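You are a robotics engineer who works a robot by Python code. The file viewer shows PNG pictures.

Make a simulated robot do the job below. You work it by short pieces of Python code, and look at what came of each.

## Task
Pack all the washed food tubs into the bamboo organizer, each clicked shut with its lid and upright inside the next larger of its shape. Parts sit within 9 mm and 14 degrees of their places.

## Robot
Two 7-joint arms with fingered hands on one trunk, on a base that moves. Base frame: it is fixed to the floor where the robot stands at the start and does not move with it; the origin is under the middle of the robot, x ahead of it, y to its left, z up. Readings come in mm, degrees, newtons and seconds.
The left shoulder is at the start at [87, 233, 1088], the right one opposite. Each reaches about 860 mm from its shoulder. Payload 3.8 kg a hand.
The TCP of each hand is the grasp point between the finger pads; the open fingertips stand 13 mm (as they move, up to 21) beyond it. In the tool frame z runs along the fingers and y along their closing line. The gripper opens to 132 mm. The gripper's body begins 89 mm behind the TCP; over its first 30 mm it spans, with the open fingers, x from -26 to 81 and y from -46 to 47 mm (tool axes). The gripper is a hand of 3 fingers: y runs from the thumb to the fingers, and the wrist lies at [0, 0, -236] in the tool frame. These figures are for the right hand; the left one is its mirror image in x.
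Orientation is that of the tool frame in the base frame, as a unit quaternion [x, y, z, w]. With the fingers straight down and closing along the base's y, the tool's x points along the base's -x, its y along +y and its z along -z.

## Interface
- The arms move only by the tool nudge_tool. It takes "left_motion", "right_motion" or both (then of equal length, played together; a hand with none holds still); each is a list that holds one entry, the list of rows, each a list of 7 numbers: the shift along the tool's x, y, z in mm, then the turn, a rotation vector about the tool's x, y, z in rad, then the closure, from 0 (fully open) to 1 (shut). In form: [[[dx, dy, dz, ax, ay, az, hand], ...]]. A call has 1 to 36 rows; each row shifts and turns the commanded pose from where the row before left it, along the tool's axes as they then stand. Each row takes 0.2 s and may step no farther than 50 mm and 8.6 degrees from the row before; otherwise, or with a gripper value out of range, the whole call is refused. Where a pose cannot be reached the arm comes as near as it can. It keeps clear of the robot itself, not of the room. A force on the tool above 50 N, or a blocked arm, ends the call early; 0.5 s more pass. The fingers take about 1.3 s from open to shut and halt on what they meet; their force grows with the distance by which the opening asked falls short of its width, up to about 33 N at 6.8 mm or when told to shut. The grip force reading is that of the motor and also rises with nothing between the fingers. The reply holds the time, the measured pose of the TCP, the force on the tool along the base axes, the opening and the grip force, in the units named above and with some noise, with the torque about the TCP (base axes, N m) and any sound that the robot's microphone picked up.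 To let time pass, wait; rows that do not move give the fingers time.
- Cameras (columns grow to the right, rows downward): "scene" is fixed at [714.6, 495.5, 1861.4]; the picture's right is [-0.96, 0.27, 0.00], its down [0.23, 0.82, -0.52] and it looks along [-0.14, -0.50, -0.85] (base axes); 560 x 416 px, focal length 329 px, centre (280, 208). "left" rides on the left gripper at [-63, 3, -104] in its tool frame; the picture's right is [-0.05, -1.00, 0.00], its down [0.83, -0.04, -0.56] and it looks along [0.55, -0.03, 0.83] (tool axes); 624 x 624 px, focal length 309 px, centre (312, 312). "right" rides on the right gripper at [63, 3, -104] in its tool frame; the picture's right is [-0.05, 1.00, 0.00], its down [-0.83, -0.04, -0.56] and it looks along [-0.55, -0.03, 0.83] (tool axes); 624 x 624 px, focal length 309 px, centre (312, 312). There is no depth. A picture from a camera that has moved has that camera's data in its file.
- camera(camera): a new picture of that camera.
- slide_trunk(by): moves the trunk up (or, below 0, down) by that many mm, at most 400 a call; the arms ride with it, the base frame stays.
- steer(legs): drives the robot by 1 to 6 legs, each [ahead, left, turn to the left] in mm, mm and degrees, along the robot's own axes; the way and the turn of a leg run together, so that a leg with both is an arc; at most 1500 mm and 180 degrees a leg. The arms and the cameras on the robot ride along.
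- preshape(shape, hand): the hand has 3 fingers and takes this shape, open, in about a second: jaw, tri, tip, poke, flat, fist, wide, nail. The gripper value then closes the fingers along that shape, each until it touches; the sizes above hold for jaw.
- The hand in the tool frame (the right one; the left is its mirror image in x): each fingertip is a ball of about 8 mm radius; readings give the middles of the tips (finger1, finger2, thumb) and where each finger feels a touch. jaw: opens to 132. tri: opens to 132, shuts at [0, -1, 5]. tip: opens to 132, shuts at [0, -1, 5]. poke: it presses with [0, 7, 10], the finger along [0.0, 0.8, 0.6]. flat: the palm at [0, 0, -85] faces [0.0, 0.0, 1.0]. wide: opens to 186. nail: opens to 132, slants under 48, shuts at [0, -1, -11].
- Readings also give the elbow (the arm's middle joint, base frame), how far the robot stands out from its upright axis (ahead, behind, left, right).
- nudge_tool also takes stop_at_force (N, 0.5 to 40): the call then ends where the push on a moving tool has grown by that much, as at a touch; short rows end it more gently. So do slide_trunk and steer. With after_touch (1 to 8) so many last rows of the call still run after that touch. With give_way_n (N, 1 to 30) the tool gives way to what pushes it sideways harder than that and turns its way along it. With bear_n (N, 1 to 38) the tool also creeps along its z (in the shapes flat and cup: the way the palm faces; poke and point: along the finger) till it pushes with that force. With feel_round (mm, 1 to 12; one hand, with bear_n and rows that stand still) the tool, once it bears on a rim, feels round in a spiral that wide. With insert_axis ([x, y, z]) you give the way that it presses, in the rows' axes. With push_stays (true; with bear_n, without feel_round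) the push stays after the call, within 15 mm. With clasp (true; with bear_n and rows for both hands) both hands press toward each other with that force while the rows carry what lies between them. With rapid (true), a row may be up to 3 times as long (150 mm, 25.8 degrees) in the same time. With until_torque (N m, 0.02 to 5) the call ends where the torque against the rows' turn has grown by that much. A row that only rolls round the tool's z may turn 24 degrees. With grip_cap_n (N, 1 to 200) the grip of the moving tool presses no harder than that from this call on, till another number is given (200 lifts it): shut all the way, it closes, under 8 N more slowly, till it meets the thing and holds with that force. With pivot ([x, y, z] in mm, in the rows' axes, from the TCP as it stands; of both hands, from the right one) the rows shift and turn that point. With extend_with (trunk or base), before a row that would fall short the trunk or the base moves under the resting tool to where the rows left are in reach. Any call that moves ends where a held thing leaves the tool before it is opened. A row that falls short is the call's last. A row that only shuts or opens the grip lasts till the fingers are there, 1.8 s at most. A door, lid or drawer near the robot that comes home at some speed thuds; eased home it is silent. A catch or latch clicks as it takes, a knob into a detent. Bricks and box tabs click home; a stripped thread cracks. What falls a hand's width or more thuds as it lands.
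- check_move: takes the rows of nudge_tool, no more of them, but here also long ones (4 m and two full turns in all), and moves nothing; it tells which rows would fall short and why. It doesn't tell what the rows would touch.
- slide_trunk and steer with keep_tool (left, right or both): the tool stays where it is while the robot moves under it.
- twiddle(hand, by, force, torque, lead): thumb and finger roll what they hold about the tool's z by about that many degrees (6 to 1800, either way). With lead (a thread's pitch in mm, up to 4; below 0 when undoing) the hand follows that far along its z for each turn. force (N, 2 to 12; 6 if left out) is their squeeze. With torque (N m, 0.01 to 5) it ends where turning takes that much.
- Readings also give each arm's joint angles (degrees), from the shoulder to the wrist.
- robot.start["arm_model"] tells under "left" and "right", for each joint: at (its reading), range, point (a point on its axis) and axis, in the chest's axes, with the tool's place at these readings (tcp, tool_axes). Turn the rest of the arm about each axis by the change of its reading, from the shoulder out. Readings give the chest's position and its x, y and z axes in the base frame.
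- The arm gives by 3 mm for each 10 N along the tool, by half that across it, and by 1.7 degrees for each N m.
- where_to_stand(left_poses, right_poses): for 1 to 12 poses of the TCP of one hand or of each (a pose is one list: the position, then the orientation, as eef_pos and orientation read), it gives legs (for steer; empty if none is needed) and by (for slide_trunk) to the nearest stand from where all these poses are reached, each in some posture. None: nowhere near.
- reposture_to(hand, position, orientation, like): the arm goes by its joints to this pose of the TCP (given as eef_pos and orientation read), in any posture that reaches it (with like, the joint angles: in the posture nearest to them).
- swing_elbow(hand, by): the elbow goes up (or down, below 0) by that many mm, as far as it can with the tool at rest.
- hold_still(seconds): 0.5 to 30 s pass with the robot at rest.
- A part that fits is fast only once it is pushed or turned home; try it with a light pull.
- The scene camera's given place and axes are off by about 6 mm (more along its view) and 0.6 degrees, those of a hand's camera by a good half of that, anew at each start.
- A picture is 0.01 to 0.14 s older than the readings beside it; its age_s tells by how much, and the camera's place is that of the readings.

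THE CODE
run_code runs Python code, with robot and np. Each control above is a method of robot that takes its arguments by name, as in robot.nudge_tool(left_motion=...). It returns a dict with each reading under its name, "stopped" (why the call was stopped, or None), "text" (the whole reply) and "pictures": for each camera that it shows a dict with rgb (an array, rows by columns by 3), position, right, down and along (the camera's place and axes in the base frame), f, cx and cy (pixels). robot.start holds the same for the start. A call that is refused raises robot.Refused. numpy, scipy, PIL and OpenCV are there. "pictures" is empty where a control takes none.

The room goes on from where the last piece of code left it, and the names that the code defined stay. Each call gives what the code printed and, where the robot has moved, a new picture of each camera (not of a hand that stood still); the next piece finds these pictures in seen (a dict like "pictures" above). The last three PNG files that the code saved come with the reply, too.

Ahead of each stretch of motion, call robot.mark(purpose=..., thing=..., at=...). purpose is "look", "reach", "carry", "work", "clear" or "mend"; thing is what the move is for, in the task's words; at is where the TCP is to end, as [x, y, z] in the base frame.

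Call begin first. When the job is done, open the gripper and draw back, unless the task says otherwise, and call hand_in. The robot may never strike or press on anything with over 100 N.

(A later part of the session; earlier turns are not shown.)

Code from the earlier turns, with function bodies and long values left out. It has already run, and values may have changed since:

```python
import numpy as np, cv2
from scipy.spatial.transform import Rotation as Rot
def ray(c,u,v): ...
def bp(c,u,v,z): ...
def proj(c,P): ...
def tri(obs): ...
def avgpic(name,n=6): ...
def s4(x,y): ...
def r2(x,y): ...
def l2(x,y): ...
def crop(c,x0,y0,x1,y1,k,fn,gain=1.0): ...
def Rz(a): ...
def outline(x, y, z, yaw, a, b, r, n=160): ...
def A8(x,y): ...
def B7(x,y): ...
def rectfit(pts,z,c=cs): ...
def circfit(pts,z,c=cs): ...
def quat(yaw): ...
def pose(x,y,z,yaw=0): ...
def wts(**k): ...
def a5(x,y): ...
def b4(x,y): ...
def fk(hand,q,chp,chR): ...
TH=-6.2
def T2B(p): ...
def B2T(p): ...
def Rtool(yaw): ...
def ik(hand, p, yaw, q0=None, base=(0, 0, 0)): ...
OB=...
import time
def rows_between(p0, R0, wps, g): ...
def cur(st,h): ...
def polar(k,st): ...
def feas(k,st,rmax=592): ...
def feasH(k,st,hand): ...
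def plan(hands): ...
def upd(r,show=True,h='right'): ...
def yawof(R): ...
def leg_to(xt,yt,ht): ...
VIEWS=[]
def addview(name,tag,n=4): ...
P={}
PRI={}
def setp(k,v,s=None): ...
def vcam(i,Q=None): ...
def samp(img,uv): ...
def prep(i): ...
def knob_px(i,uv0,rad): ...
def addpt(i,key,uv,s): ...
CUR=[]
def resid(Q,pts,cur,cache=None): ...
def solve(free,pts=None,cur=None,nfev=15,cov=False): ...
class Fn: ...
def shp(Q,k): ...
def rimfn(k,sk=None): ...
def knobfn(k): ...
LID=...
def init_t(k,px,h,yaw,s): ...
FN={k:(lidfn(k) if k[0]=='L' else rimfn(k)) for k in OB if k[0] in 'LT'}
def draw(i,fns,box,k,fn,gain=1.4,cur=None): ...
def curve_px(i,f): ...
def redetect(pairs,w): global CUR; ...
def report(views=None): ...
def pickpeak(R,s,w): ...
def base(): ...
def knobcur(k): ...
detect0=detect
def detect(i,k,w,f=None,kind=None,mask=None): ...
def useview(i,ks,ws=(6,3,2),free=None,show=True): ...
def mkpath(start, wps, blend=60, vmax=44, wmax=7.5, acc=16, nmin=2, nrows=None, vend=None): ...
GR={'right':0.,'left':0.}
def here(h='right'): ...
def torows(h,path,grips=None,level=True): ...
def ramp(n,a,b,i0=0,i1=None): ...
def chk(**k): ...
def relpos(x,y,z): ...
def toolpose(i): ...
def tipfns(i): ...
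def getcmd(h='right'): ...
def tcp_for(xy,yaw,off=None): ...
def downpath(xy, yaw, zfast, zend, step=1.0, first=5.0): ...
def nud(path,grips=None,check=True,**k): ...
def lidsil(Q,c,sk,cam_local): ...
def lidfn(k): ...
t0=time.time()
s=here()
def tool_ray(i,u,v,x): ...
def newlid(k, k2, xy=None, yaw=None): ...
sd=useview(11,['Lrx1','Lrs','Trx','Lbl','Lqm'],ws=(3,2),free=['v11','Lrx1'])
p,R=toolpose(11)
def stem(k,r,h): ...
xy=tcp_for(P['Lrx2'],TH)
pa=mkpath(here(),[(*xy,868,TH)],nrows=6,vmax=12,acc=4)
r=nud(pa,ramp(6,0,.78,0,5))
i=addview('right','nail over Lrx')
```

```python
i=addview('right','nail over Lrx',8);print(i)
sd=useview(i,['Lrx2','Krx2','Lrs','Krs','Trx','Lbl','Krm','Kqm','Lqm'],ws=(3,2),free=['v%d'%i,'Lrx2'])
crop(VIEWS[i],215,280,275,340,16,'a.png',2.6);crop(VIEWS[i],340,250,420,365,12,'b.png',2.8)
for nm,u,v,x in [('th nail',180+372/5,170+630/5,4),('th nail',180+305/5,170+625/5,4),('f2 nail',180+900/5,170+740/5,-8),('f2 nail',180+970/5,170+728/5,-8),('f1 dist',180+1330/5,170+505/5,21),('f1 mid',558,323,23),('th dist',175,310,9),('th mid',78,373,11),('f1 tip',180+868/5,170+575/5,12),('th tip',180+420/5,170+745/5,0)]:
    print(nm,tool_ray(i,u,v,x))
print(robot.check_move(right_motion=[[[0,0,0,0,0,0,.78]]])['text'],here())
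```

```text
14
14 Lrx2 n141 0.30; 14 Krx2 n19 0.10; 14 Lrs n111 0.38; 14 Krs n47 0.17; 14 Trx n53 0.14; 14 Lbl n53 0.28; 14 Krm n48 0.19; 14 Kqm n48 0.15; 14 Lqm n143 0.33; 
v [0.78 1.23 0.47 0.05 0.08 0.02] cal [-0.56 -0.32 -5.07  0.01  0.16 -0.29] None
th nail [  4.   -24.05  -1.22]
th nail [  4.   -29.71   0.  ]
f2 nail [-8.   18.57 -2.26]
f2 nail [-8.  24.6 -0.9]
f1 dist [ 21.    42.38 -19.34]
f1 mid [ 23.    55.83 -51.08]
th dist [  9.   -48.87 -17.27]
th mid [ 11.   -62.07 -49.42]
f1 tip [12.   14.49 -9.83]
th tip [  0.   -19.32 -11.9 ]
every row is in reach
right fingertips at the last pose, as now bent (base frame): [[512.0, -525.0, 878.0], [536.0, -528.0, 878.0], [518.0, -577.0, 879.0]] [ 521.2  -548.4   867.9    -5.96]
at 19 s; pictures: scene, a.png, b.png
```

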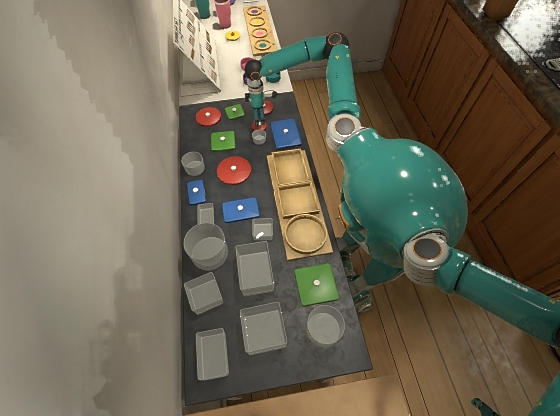

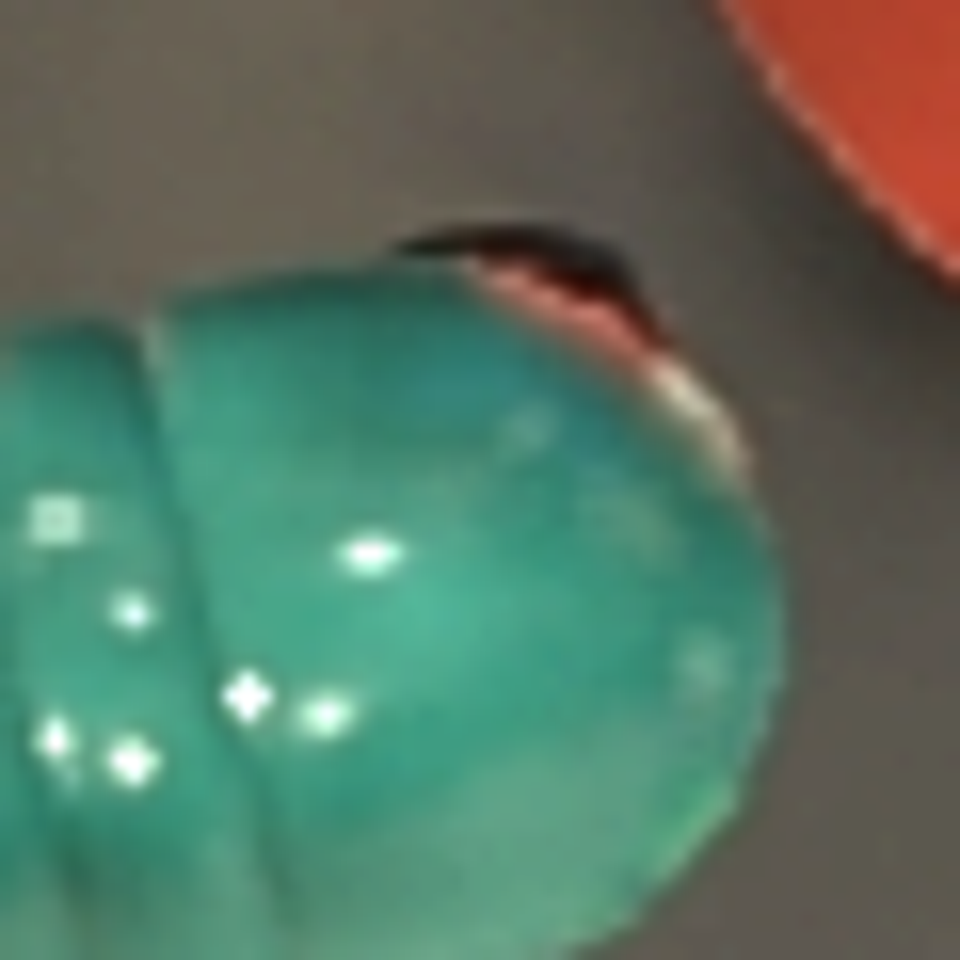

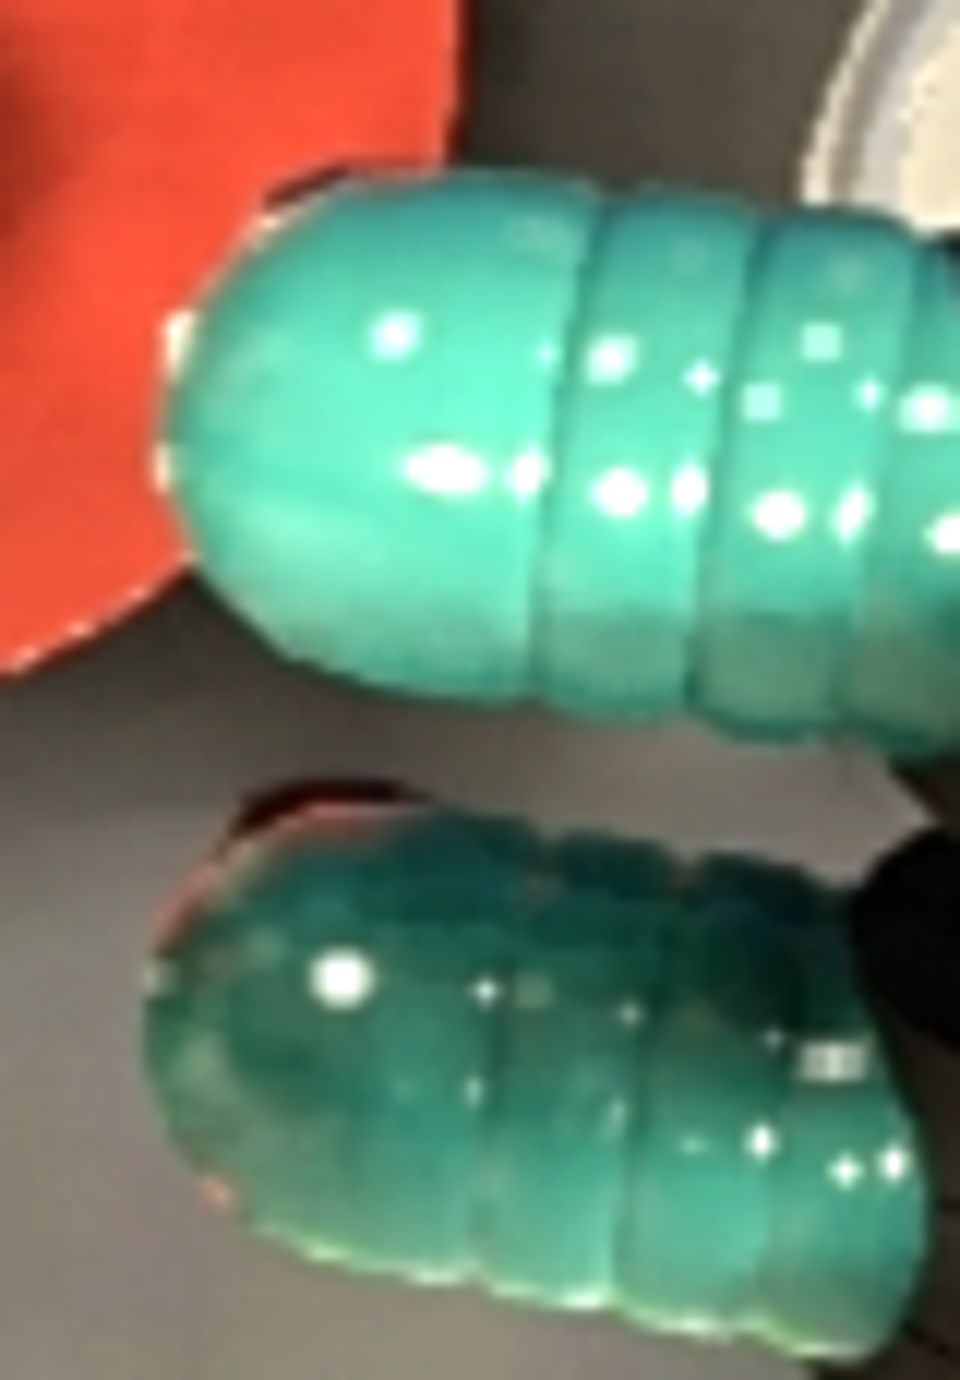

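```python
YW=46.
xy=tcp_for(P['Lrx2'],YW)
pa=mkpath(here(),[(*xy,850,YW)],vmax=30,acc=10);print(len(pa))
r=nud(pa);print(pa[-1],r['right_fingertips'])
i=addview('right','nail over Lrx');print(i)
sd=useview(i,['Lrx2','Krx2','Lrs','Krs','Trx','Lbl','Kbl','Krm','Kqm','Lqm','Lrl','Krl'],ws=(5,3,2))
p,R=toolpose(i);print(p,R.T@(np.r_[P['Lrx2'][:2],P['zk']]-p),P['Trx'])
draw(i,[o['fn'] for o in CUR if o['view']==i],(0,0,624,560),2,'a.png',1.8)
```

```text
10
t 21.9 stop: None | p [ 524.2 -549.5  850.2] yaw 45.8 tilt [-0.04  0.11] F [0.1, -0.4, -0.4] T [0.01, -0.03, -0.01] gap 30.6 grip 0.1
   q [107.9, 137.1, -103.5, 105.9, -75.6, 71.8, 36.8] elb [242.4, -485.1, 1174.6] {"right joints allow a turn about the tool's z of": [140.0, -210.0]}
[ 523.48 -548.75  850.     46.  ] [[11.9, 22.7, -10.7], [-11.8, 23.1, -10.8], [-0.3, -23.0, -11.8]]
15
15 Lrx2 n129 0.18; 15 Krx2 n37 0.09; 15 Lrs n61 0.23; 15 Trx n109 0.13; 15 Lbl n16 0.44; 15 Kbl n14 0.21; 15 Kqm n38 0.21; 15 Lqm n90 0.31; 15 Lrl n104 0.36; 
v [ 0.21  0.12 -0.17 -0.04  0.04 -0.02] cal [-0.14  0.48 -4.57  0.    0.18 -0.3 ] [0.45 0.55 0.64 0.04 0.04 0.05]
[ 524.06 -549.23  850.45] [-0.95  2.49  9.37] [ 540.69 -471.59    0.    853.45]
at 22 s; pictures: scene, right, a.png
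```

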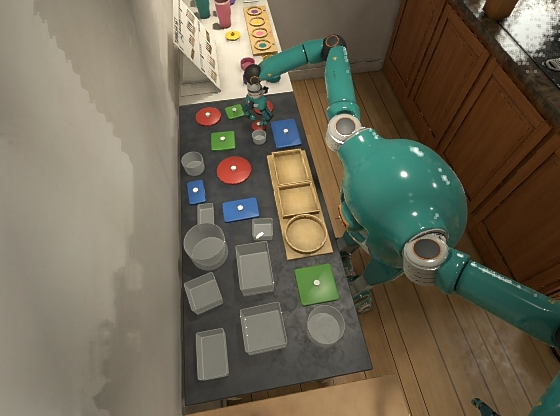

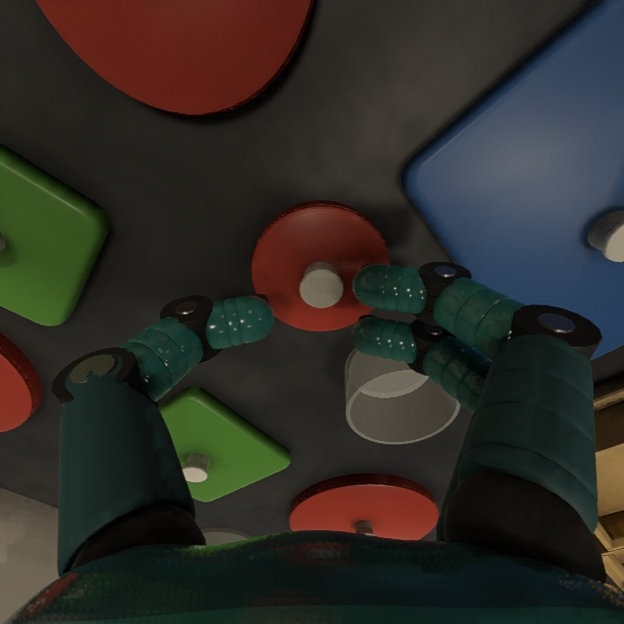

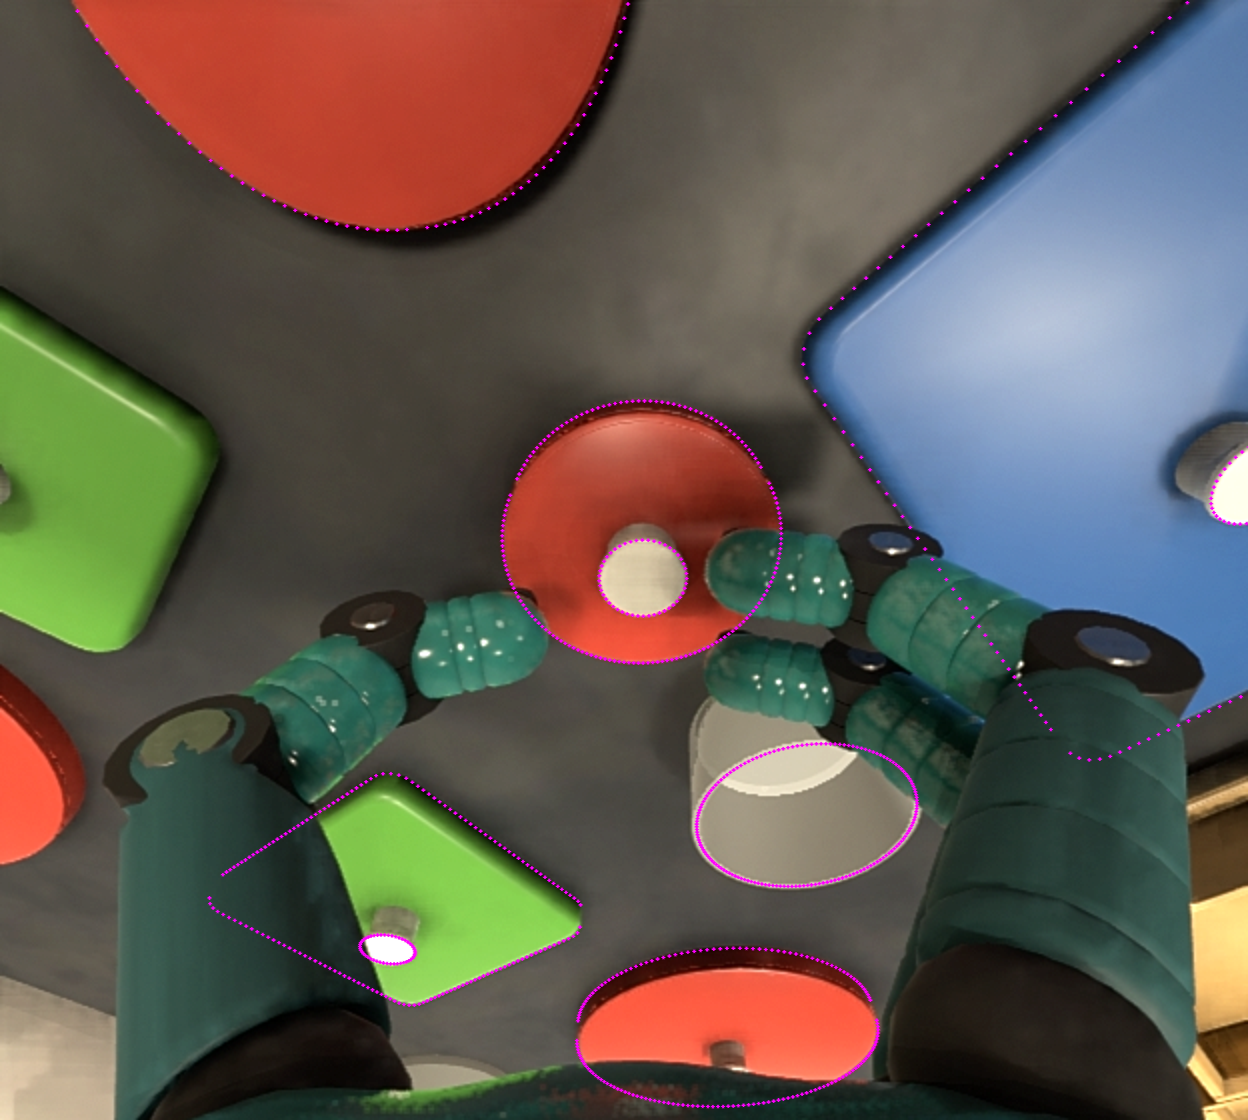

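```python
KOFF=np.array([0,2.3,0])
xy=tcp_for(P['Lrx2'],YW)+(here()[:2]-toolpose(15)[0][:2])
pa=mkpath(here(),[(*xy,830,YW)],vmax=8,acc=4);print(len(pa))
r=nud(pa)
r=upd(robot.nudge_tool(right_motion=[[[0,0,0,0,0,0,.78]]*2],bear_n=4));print(r['right_fingertips'])
r=upd(robot.nudge_tool(right_motion=[[[0,0,0,0,0,0,1]]*5],bear_n=4,grip_cap_n=6));GR['right']=1.;print(r['right_fingertips'])
i=addview('right','nail grip Lrx');print(i);crop(VIEWS[i],220,190,440,390,6,'a.png',2.4)
```

```text
5
t 23.1 stop: None | p [ 523.5 -548.8  828.8] yaw 45.8 tilt [0. 0.] F [0.6, 1.0, -0.3] T [0.02, -0.01, -0.05] gap 30.6 grip 0.1
   q [107.0, 135.8, -106.6, 106.2, -76.1, 67.7, 37.3] elb [250.4, -486.4, 1173.3] {"right joints allow a turn about the tool's z of": [140.0, -210.0]}
t 23.7 stop: None | p [ 524.1 -548.6  827.5] yaw 45.8 tilt [0. 0.] F [0.1, 1.0, 2.9] T [0.02, 0.04, -0.02] gap 30.6 grip 0.0
   q [106.9, 135.7, -106.8, 106.1, -76.1, 67.3, 37.4] elb [250.9, -487.3, 1173.1] {'left_mean force': [-0.41, -0.28, -0.2], 'right_mean force': [0.23, -0.01, 1.15], 'right_touch': [[12.2, 18.0, -2.8], [-10.8, 18.4, -2.9], [0.2, -24.5, -2.6]], "right joints allow a turn about the tool's z of": [140.0, -210.0]}
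[[11.9, 22.7, -10.7], [-11.8, 23.1, -10.8], [-0.3, -23.0, -11.8]]
t 25.4 stop: None | p [ 523.3 -547.9  825.5] yaw 45.8 tilt [0. 0.] F [0.0, 0.5, 2.9] T [-0.04, 0.02, 0.01] gap 11.4 grip 6.5
   q [106.8, 135.6, -107.0, 106.2, -76.2, 67.0, 37.4] elb [250.9, -487.3, 1173.1] {'left_mean force': [0.01, -0.04, -0.02], 'right_mean force': [-0.06, 0.27, 3.36], 'right_touch': [[8.8, 10.9, -9.3], [-8.0, 7.8, -11.3], [-0.3, -10.1, -10.6]], "right joints allow a turn about the tool's z of": [140.0, -210.0]}
[[12.0, 14.5, -12.2], [-12.0, 10.5, -10.4], [-0.4, -14.1, -13.9]]
16
at 25 s; pictures: scene, right, a.png
```

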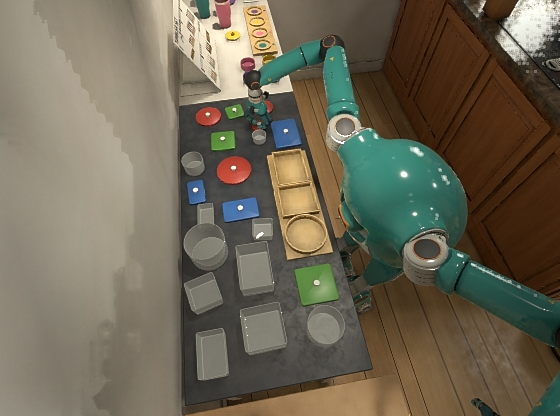

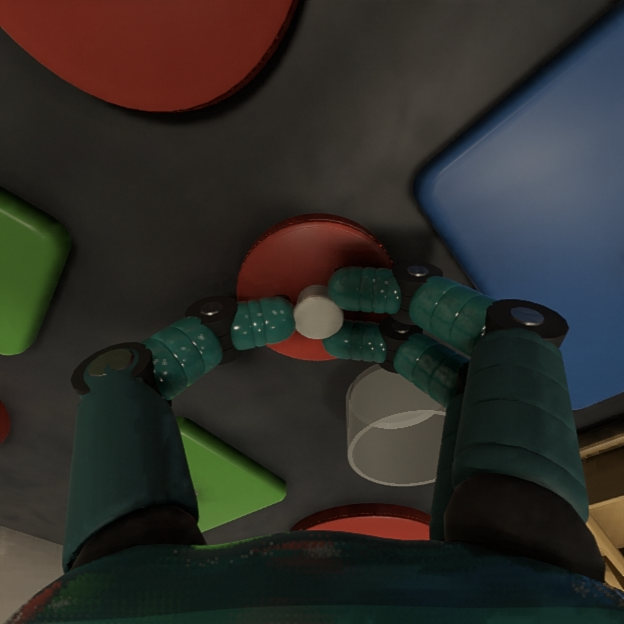

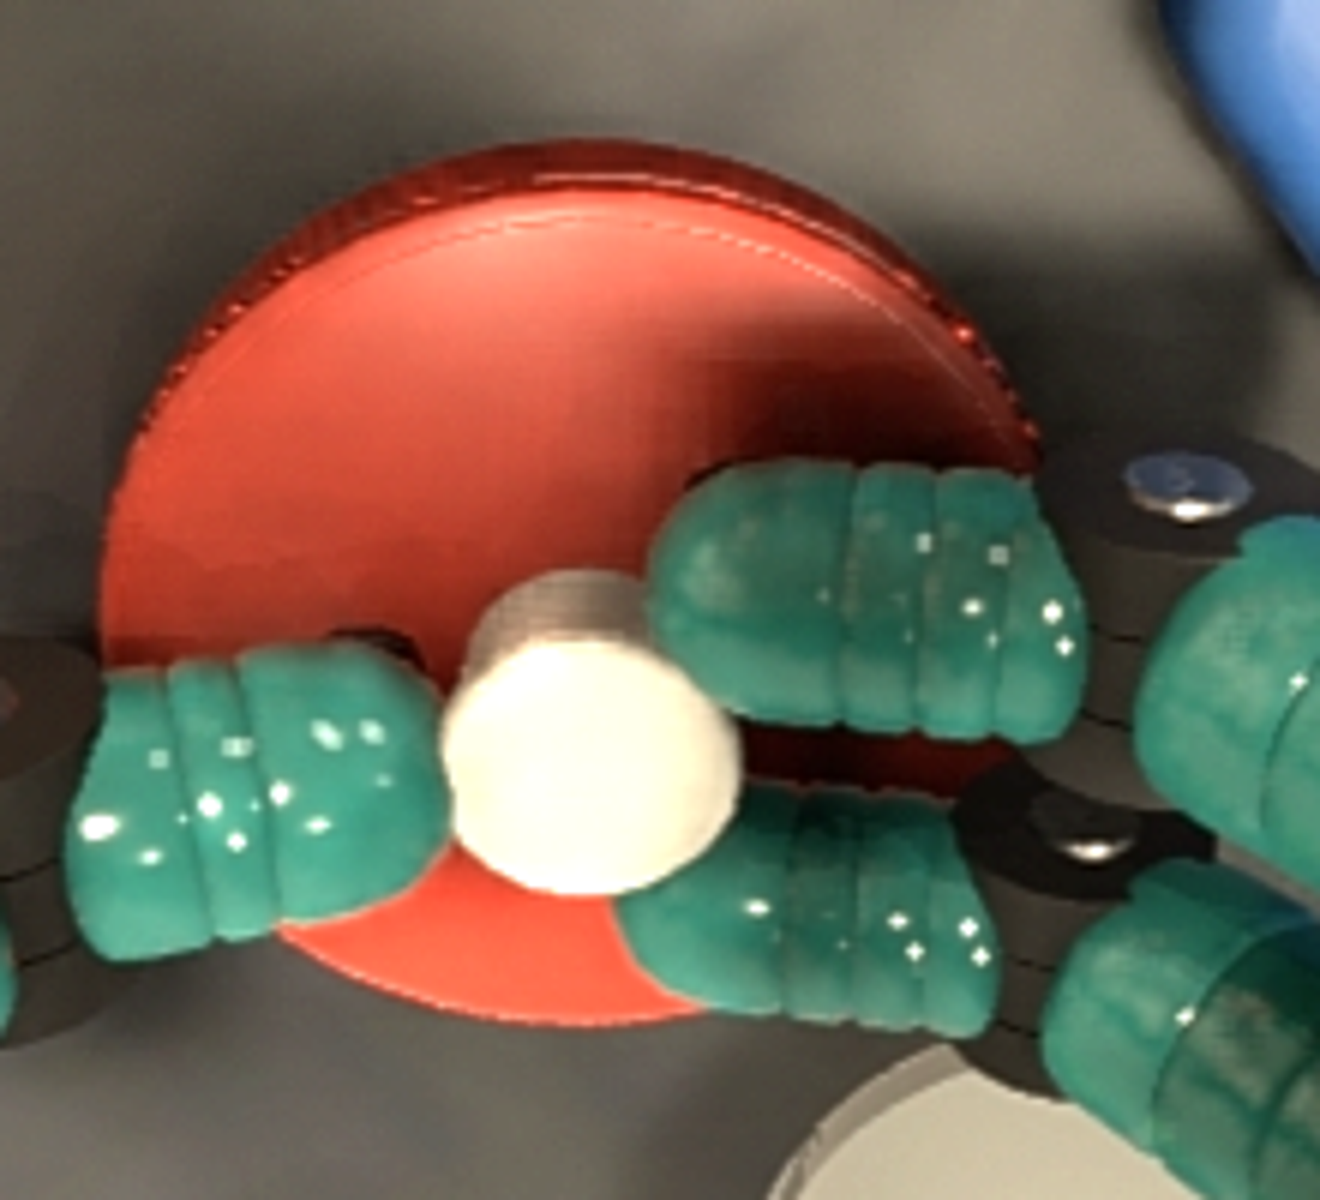

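```python
xy=tcp_for(P['Trx'],YW,[1,2.3])
s=here();pa=mkpath(s,[(s[0],s[1],878,YW),(*xy,878,YW),(*xy,867,YW)],blend=[14,9],vmax=12,acc=4)
print(len(pa))
robot.mark(purpose='carry',thing='lid of the smallest round tub',at=[*map(float,xy),853])
r=nud(pa);print(pa[-1],r['right_fingertips'])
i=addview('right','lid over Trx');print(i);crop(VIEWS[i],220,190,440,390,6,'a.png',2.4)
```

```text
14
t 28.6 stop: None | p [ 541.6 -472.   867.4] yaw 46.3 tilt [ 0.05 -0.11] F [-0.1, -0.8, 0.2] T [0.03, -0.03, -0.02] gap 10.2 grip 6.3
   q [106.1, 135.8, -95.2, 118.6, -76.7, 74.2, 51.9] elb [252.3, -486.5, 1178.9] {'right_touch': [[8.6, 10.1, -11.8], [-7.6, 8.5, -11.2], [0.1, -9.6, -12.2]], "right joints allow a turn about the tool's z of": [120.0, -220.0]}
[ 543.04 -472.47  867.     46.  ] [[11.8, 14.9, -10.5], [-12.3, 10.0, -11.3], [0.1, -14.6, -12.2]]
17
at 29 s; pictures: scene, right, a.png
```

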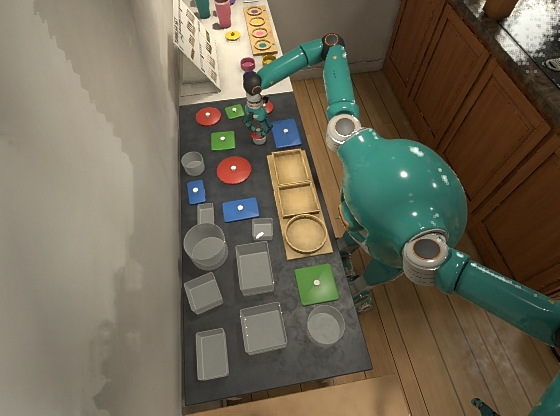

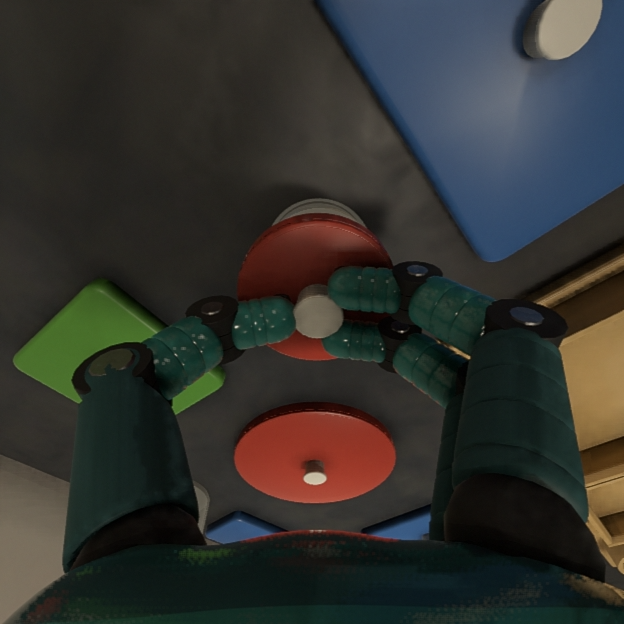

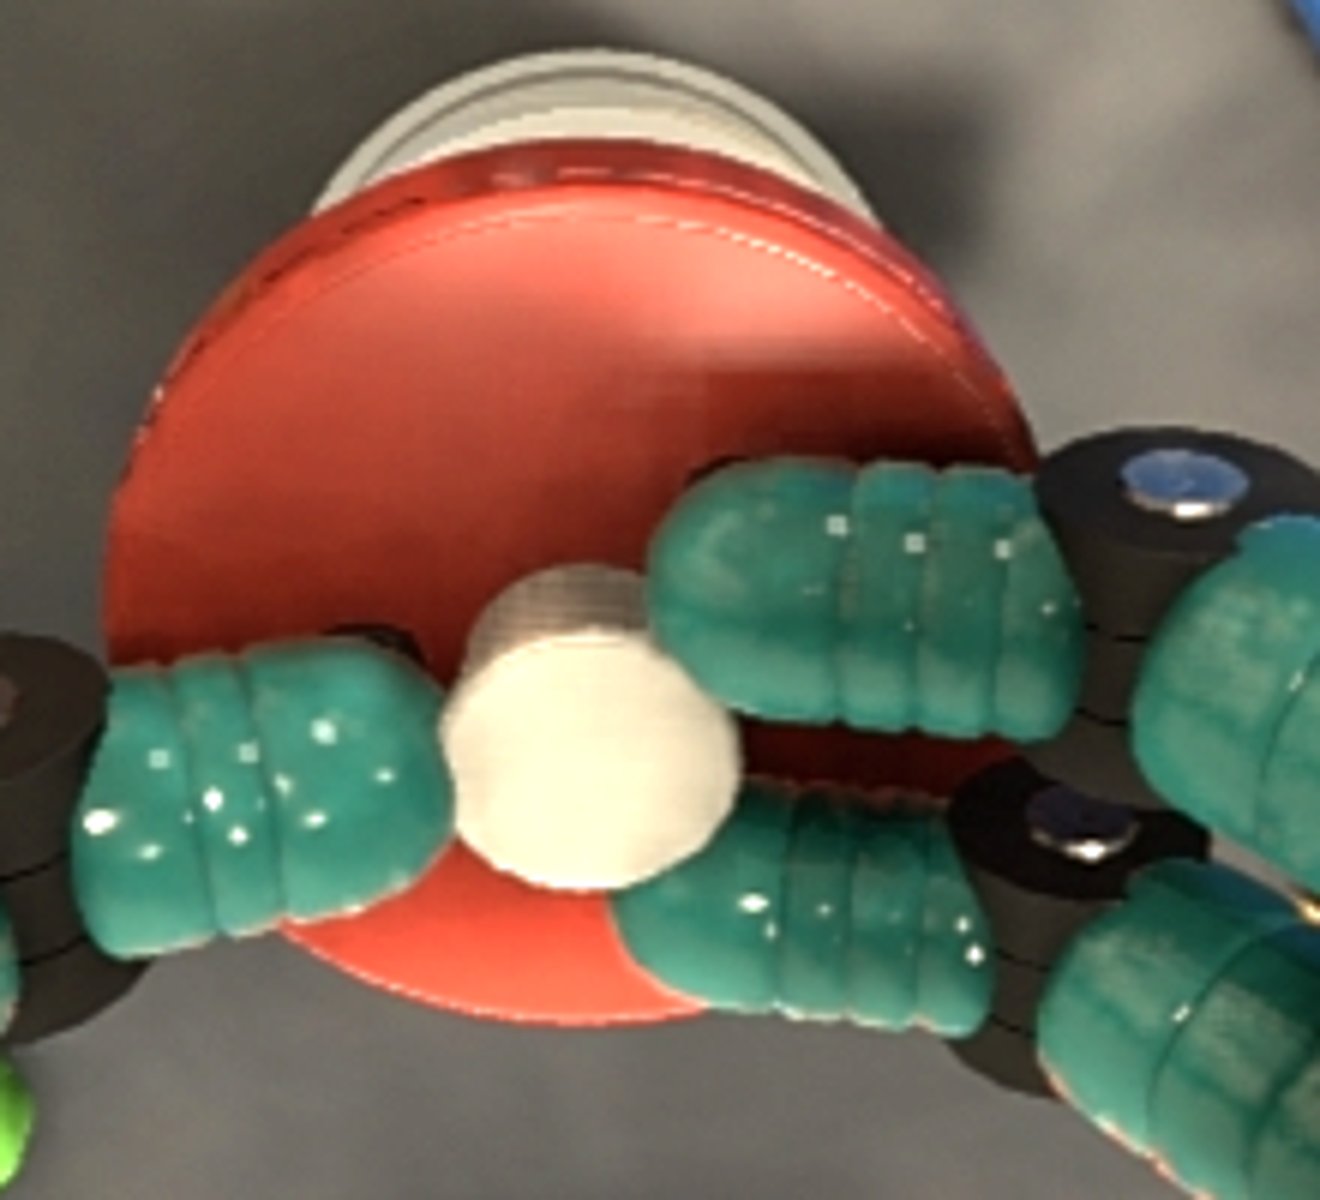

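```python
def detectK(i,k,w,f):
    v=prep(i);uv,n,t,ppm,ok=curve_px(i,f)
    if ok.sum()<8: return None
    if 'mn' not in v: v['mn']=np.min(v['ch'],0)
    s=np.arange(-w-1,w+1.01,.2);ar=np.arange(len(uv))
    def prof(d): return samp(v['mn'],uv[:,None]+(s[None,:,None]+d)*n[:,None])
    ref=float(np.median(samp(v['mn'],uv.mean(0)+(uv-uv.mean(0))*.4)))
    ga,gb=prof(-.7),prof(.7);R=(ga-gb)*(ga>.55*ref)
    j,sj,good=pickpeak(R,s,w+1);U=uv+sj[:,None]*n
    ins=samp(v['mn'],U-2.5*n);out=np.stack([samp(a,U+2.5*n) for a in v['ch']],1)
    teal=(out[:,1]>1.25*out[:,0])&(out[:,2]>.7*out[:,1])&(out[:,2]<1.1*out[:,1])
    ok&=good&(R[ar,j]>.1*ref)&(abs(sj)<w)&(ins>.8*ref)&(ref>50)&~teal
    if ok.sum()<6: return None
    return dict(view=i,k=k,fn=f,keys=f.keys,idx=np.where(ok)[0],uv=U[ok],n=n[ok],s=.3*np.sqrt(ok.sum()/6),rob=max(.5,w/5))
def detect(i,k,w,f=None,kind=None,mask=None):
    if (kind or k[0])=='K': return detectK(i,k,w,f or FN[k])
    return detect0(i,k,w,f,kind,mask)
def HR(h): return Rot.from_rotvec(np.radians([h[4],h[5],0])).as_matrix()@Rz(h[3])
def heldlid(i,k,yaw=0,ztool=-15,tilt=2.,xy=None,ws=(5,3,2),show=True):
    key='H%d'%i;p,R=toolpose(i);X=p+R@[1,2.3,ztool]
    if xy is not None: X[:2]=xy
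    setp(key,[*X,yaw,0,0],[5,5,3,10 if k[1]!='r' else 1e-3,tilt,tilt]);sk='S'+k[:3]
    def f(Q,c):
        h=Q[key];R=HR(h);X,N=lidsil(Q,c,sk,R.T@(c['position']-h[:3]));return X@R.T+h[:3],N@R.T
    def g(Q,c):
        h=Q[key];R=HR(h);r=Q['rk'][0];X,N=outline(0,0,0,0,r,r,r,48);return X@R.T+h[:3],N@R.T
    fl,fk_=Fn(f,[key]),Fn(g,[key]);FN['hl']=fl;FN['hk']=fk_
    for w in ws:
        obs=[o for o in (detect(i,k,w,fl,'L'),detect(i,'K',w,fk_,'K')) if o]
        sd=solve([key],pts=[],cur=obs,nfev=3)
    h=P.pop(key);Q=dict(P);Q[key]=h;res=[(len(r),round(np.median(abs(r))*o['s'],2)) for o,r in zip(obs,resid(Q,[],obs))]
    FN['hl']=lambda Q_,c:f({**Q_,key:h},c);FN['hk']=lambda Q_,c:g({**Q_,key:h},c)
    ctr=h[:3]+HR(h)@[0,0,-P['lz'][1]]
    if show: print('held',h,'sd',sd[key],res,'tool',R.T@(h[:3]-p),'skirt centre',ctr)
    return h,ctr,obs
useview(16,['Lrs','Trx','Lbl','Lrl','Lqm','Lqs'],ws=(3,2),free=['v16']);heldlid(16,'Lrx')
useview(17,['Trx','Lbl','Kbl','Lrl','Krl','Lqm'],ws=(3,2),free=['v17','Trx','Lbl','Lrl','Lqm']);h,ctr,obs=heldlid(17,'Lrx')
print(P['Trx'],toolpose(17)[0],here())
draw(17,[FN['hl'],FN['hk'],FN['Trx']],(220,190,440,390),6,'a.png',2.4,cur=obs+CUR)
```

```text
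16 Lrs n52 0.20; 16 Trx n95 0.19; 16 Lbl n11 0.59; 16 Lrl n50 0.64; 16 Lqm n48 0.21; 
v [-0.29 -0.11 -0.44 -0.    0.05 -0.  ] cal [-0.14  0.48 -4.57  0.    0.18 -0.3 ] None
held [ 522.99 -547.12  841.36    0.      0.09   -0.16] sd [0.14 0.11 0.22 0.   0.37 0.36] [(96, np.float64(0.15)), (22, np.float64(0.17))] tool [ -0.68   0.94 -15.54] skirt centre [ 523.05 -547.09  820.92]
17 Lbl n44 0.19; 17 Kbl n30 0.23; 17 Lrl n159 0.18; 17 Krl n48 0.07; 17 Lqm n87 0.68; 
v [-0.68 -0.33 -0.19  0.06  0.   -0.02] cal [-0.14  0.48 -4.57  0.    0.18 -0.3 ] None
held [ 542.27 -471.9   882.25    0.      0.97   -0.21] sd [0.13 0.12 0.24 0.   0.4  0.4 ] [(96, np.float64(0.15)), (24, np.float64(0.15))] tool [ -1.02   0.21 -14.94] skirt centre [ 542.34 -471.55  861.82]
[ 540.68 -471.61    0.    853.48] [ 541.71 -472.82  867.31] [ 541.6  -472.    867.4    46.31]
at 29 s; pictures: a.png
```

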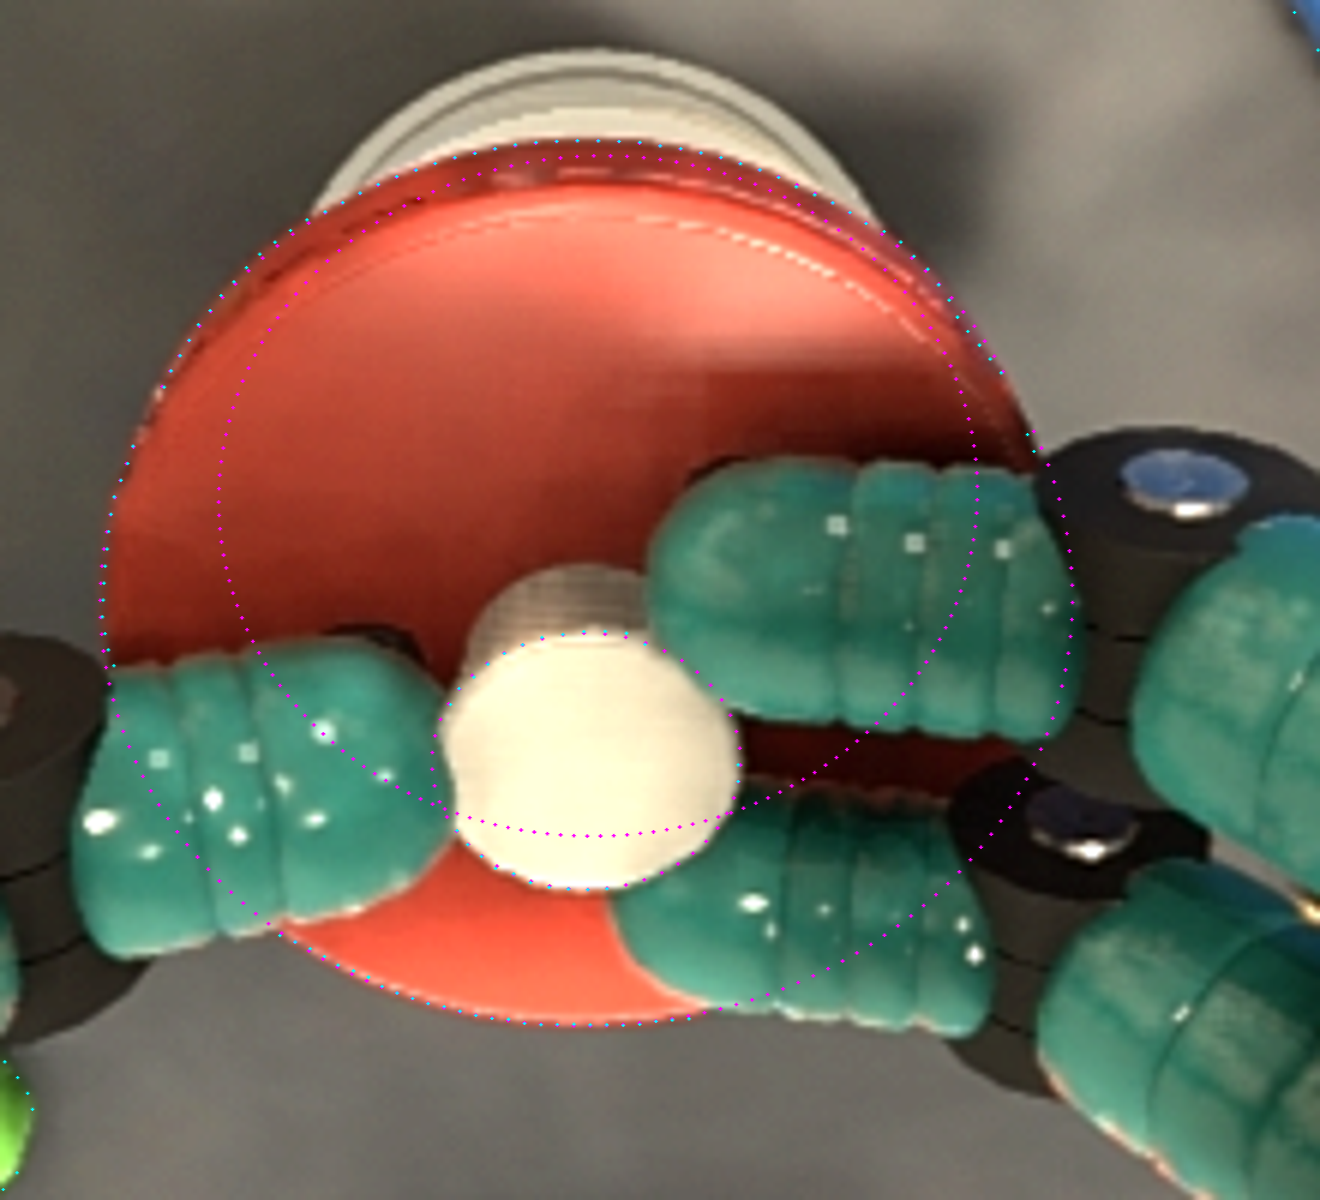

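```python
setp('db',[1,0.5],[1.5,1.5])
def botfn(k):
    def f(Q,c):
        a,b,r=shp(Q,'S'+k[:3]);d=Q['db'][0]
        return outline(Q[k][0],Q[k][1],Q['zk'][0]-Q['lz'][1]+Q['db'][1],Q[k][2],a+d,b+d,r+d)
    return Fn(f,[k,'S'+k[:3],'db','zk','lz'])
for k in OB:
    if k[0]=='T': FN['B'+k[1:]]=botfn(k)
def detectB(i,k,w,f):
    v=prep(i);uv,n,t,ppm,ok=curve_px(i,f);c=vcam(i);X,N=f(P,c);d=c['position']-X
    ok&=(d*N).sum(1)>.04*np.linalg.norm(d,axis=1)
    if ok.sum()<8: return None
    s=np.arange(-w-1,w+1.01,.2);ar=np.arange(len(uv))
    def prof(d): return samp(v['g'],uv[:,None]+(s[None,:,None]+d)*n[:,None])
    ga,gb=prof(-.7),prof(.7);R=np.log((ga+15)/(gb+15))
    j,sj,good=pickpeak(R,s,w+1);U=uv+sj[:,None]*n
    for q in (-1.5,2.5):
        col=np.stack([samp(a,U+q*n) for a in v['ch']],1);ok&=(col.max(1)-col.min(1)<.25*col.max(1)+2)&(col[:,1]<col[:,0]*1.08+1)
    ok&=good&(R[ar,j]>.1)&(abs(sj)<w)
    if ok.sum()<8: return None
    return dict(view=i,k=k,fn=f,keys=f.keys,idx=np.where(ok)[0],uv=U[ok],n=n[ok],s=.5*np.sqrt(ok.sum()/5),rob=max(.5,w/5))
def detect(i,k,w,f=None,kind=None,mask=None):
    if (kind or k[0])=='K': return detectK(i,k,w,f or FN[k])
    if (kind or k[0])=='B': return detectB(i,k,w,f or FN[k])
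    return detect0(i,k,w,f,kind,mask)
bp_=[(i,'Brx') for i in (1,3,6,7,9,12,14,15,16,17)]+[(1,'Brs'),(1,'Bbs'),(1,'Bqs'),(3,'Brs'),(3,'Bbs'),(3,'Bqs'),(3,'Brl'),(4,'Brm'),(4,'Brl'),(4,'Bql'),(4,'Bqm'),(2,'Brm'),(8,'Brm'),(8,'Bql'),(8,'Bbl'),(6,'Brs')]
t0=time.time()
redetect(bp_,4);solve(['db'],nfev=2);redetect(bp_,2);sd=solve(list(P),nfev=2);print(time.time()-t0)
for o,r in zip(CUR,resid(P,[],CUR)):
    if o['k'][0]=='B': print(o['view'],o['k'],len(r),round(np.median(r)*o['s'],2),end='; ')
print('\n',P['db'],P['cal_right'],P['Trx'],P['v17'])
h,ctr,obs=heldlid(17,'Lrx');print(ctr[:2]-P['Trx'][:2])
```

```text
10.634857177734375
1 Brx 68 0.46; 3 Brx 73 0.24; 6 Brx 59 -0.21; 7 Brx 63 -0.04; 9 Brx 63 0.18; 12 Brx 61 -0.09; 14 Brx 52 0.07; 15 Brx 27 -0.01; 16 Brx 30 0.09; 17 Brx 50 -0.11; 1 Brs 74 -0.02; 1 Bbs 79 -0.15; 1 Bqs 79 -0.18; 3 Brs 58 -0.08; 3 Bbs 79 -0.29; 3 Bqs 78 0.07; 3 Brl 69 0.08; 4 Brm 64 0.05; 4 Brl 50 0.12; 4 Bql 41 0.29; 4 Bqm 40 -0.01; 2 Brm 66 -0.04; 8 Brm 71 -0.15; 8 Bql 76 -0.31; 8 Bbl 57 -0.23; 6 Brs 47 0.01; 
 [-0.88  1.13] [-0.12  0.1  -4.84  0.    0.2  -0.28] [ 540.24 -471.48    0.    853.53] [-0.38 -0.16 -0.06  0.04  0.   -0.03]
held [ 541.83 -471.8   882.29    0.      1.01   -0.21] sd [0.13 0.12 0.24 0.   0.4  0.4 ] [(96, np.float64(0.15)), (24, np.float64(0.15))] tool [ -0.55   0.3  -14.98] skirt centre [ 541.91 -471.44  861.78]
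[1.66 0.04]
at 29 s; pictures: none, as the robot has not moved
```

```python
s=here();d=P['Trx'][:2]-ctr[:2]
zs=s[2]-np.array([2.5,5,7,8.5,10,11.5,13,14.5,16,17.5]);u=np.clip((np.arange(len(zs))+1)/2,0,1)[:,None]
pa=np.c_[s[:2]+u*d,zs,np.full(len(zs),s[3])]
R_=torows('right',pa,level=False)
r=upd(robot.nudge_tool(right_motion=[R_],stop_at_force=3));print(pa[-1],r['right_fingertips'])
i=addview('right','lid on Trx');print(i)
useview(i,['Brx','Lbl','Kbl','Lrl','Krl','Lqm'],ws=(3,2),free=['v%d'%i]);h,ctr,obs=heldlid(i,'Lrx');print(ctr-P['Trx'][[0,1,3]])
draw(i,[FN['hl'],FN['hk'],FN['Brx']],(220,190,440,390),6,'a.png',2.4)
```

```text
t 30.9 stop: stopped in row 9 (right hand): the force on the tool changed by as much as was asked; the commanded pose now lies on the row's line, as far along as the tool got | p [ 540.9 -473.8  854.4] yaw 46.3 tilt [ 0.05 -0.11] F [-0.6, -0.4, 1.6] T [0.0, 0.01, 0.01] gap 10.2 grip 6.3
   q [105.0, 135.3, -96.9, 118.8, -77.5, 71.5, 52.0] elb [251.8, -487.0, 1177.9] {'right_touch': [[8.5, 9.9, -11.1], [-7.0, 8.2, -10.9], [-0.3, -8.4, -10.0]], "right joints allow a turn about the tool's z of": [120.0, -220.0], 'stopped in row 9 (right hand)': "the force on the tool changed by as much as was asked; the commanded pose now lies on the row's line, as far along as the tool got"}
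[ 539.94 -472.04  849.9    46.31] [[12.4, 13.6, -10.8], [-12.3, 10.0, -11.3], [-0.3, -15.8, -12.7]]
18
18 Brx n27 0.46; 18 Lbl n31 0.24; 18 Kbl n20 0.31; 18 Lrl n159 0.25; 18 Krl n48 0.15; 18 Lqm n78 0.46; 
v [-0.62  0.22 -0.33  0.01  0.05 -0.07] cal [-0.12  0.1  -4.84  0.    0.2  -0.28] None
held [ 540.37 -472.26  869.55    0.      0.76    0.17] sd [0.13 0.12 0.25 0.   0.41 0.39] [(96, np.float64(0.23)), (26, np.float64(0.13))] tool [ -0.78   1.93 -14.77] skirt centre [ 540.31 -471.99  849.04]
[ 0.07 -0.51 -4.49]
at 31 s; pictures: scene, right, a.png
```

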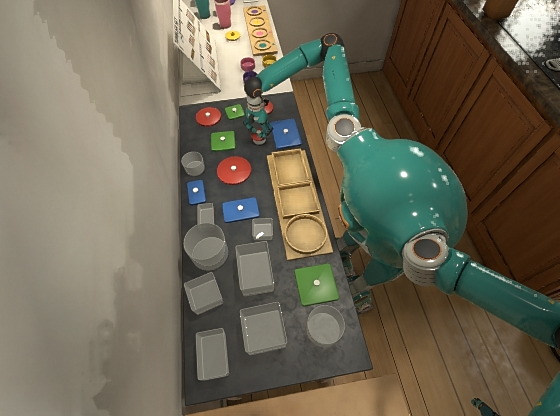

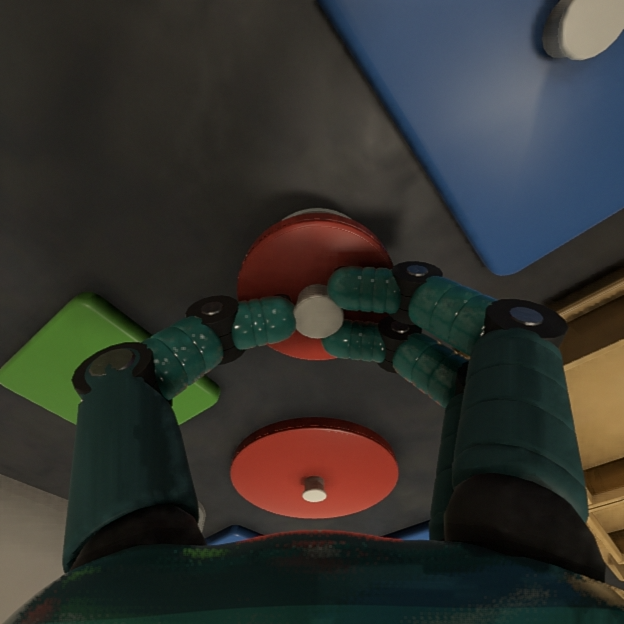

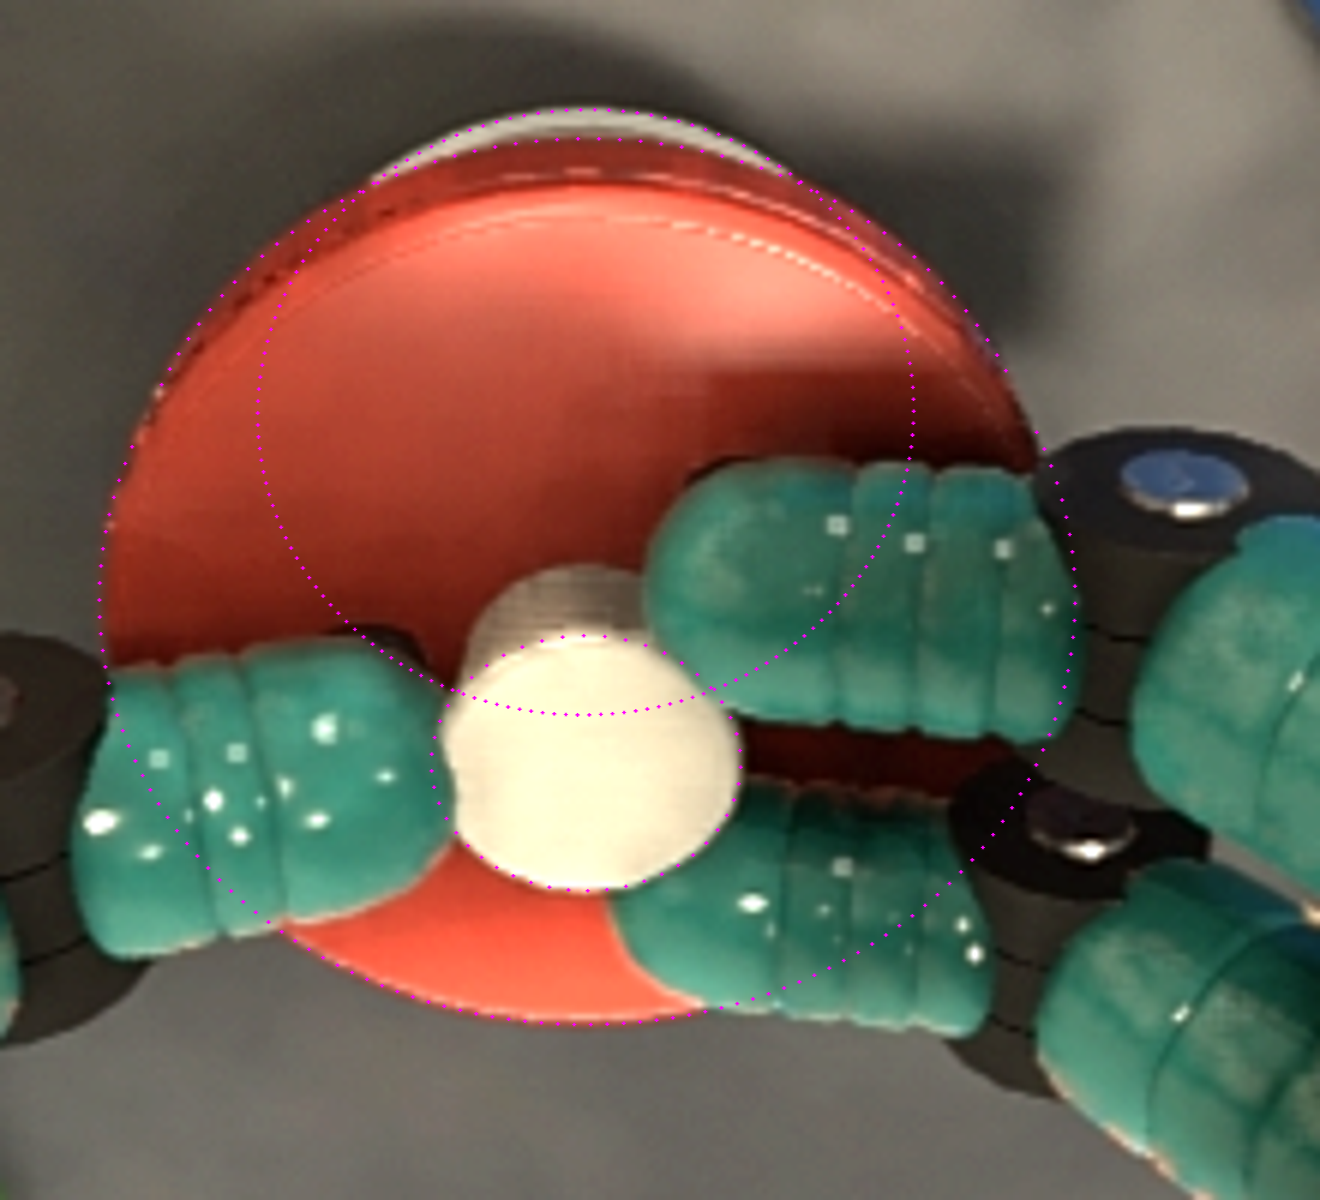

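```python
robot.mark(purpose='work',thing='lid of the smallest round tub',at=[540,-472,851])
r=upd(robot.nudge_tool(right_motion=[[[0,0,0,0,0,0,1]]*4],bear_n=15));print(r['right_fingertips'])
print(r['text'][-500:])
i=addview('right','lid pressed Trx');print(i)
useview(i,['Brx','Lbl','Kbl','Lrl','Krl','Lqm'],ws=(3,2),free=['v%d'%i]);h,ctr,obs=heldlid(i,'Lrx');print(ctr-P['Trx'][[0,1,3]])
draw(i,[FN['hl'],FN['hk'],FN['Brx']],(220,190,440,390),6,'a.png',2.4)
```

```text
t 31.9 stop: None | p [ 541.2 -473.6  853.2] yaw 46.4 tilt [ 0.09 -0.21] F [-0.4, -0.7, 12.7] T [0.03, 0.04, 0.01] gap 11.4 grip 5.7
   q [104.7, 135.2, -97.2, 118.8, -77.6, 70.8, 52.1] elb [255.4, -486.5, 1179.1] {'left_mean force': [0.41, -0.06, 0.01], 'right_mean force': [-0.31, -0.31, 9.62], 'right_touch': [[9.5, 12.2, -8.0], [-9.3, 9.3, -7.1], [-0.3, -13.0, -7.3]], "right joints allow a turn about the tool's z of": [120.0, -220.0], 'heard': 'snap'}
[[12.7, 12.9, -11.3], [-12.4, 9.5, -12.0], [-0.3, -15.8, -12.7]]
[[9.5, 12.2, -8.0], [-9.3, 9.3, -7.1], [-0.3, -13.0, -7.3]]
right_joint angles: [104.7, 135.2, -97.2, 118.8, -77.6, 70.8, 52.1]
right_elbow: [255.4, -486.5, 1179.1]
right joints allow a turn about the tool's z of: [120.0, -220.0]
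trunk travel left (down, up): [-374.0, 108.0]
robot x, y, heading: [205.0, 45.0, 4.5]
stands out: [345.0, 280.0, 665.0, 609.0]
chest position: [249.3, 47.3, 1073.6]
chest axes: [[0.8892, 0.0718, -0.4519], [-0.0809, 0.9967, -0.0007], [0.4503, 0.0372, 0.8921]]
heard: snap
19
19 Brx n27 0.18; 19 Lbl n30 0.18; 19 Kbl n19 0.18; 19 Lrl n158 0.21; 19 Krl n48 0.08; 19 Lqm n76 0.44; 
v [ 0.3   0.59 -0.78 -0.05  0.1  -0.04] cal [-0.12  0.1  -4.84  0.    0.2  -0.28] None
held [ 540.49 -472.11  868.44    0.      0.89    0.48] sd [0.12 0.12 0.24 0.   0.4  0.38] [(96, np.float64(0.26)), (26, np.float64(0.2))] tool [ -0.41   1.   -14.21] skirt centre [ 540.32 -471.79  847.94]
[ 0.07 -0.31 -5.59]
at 32 s; pictures: scene, a.png
```

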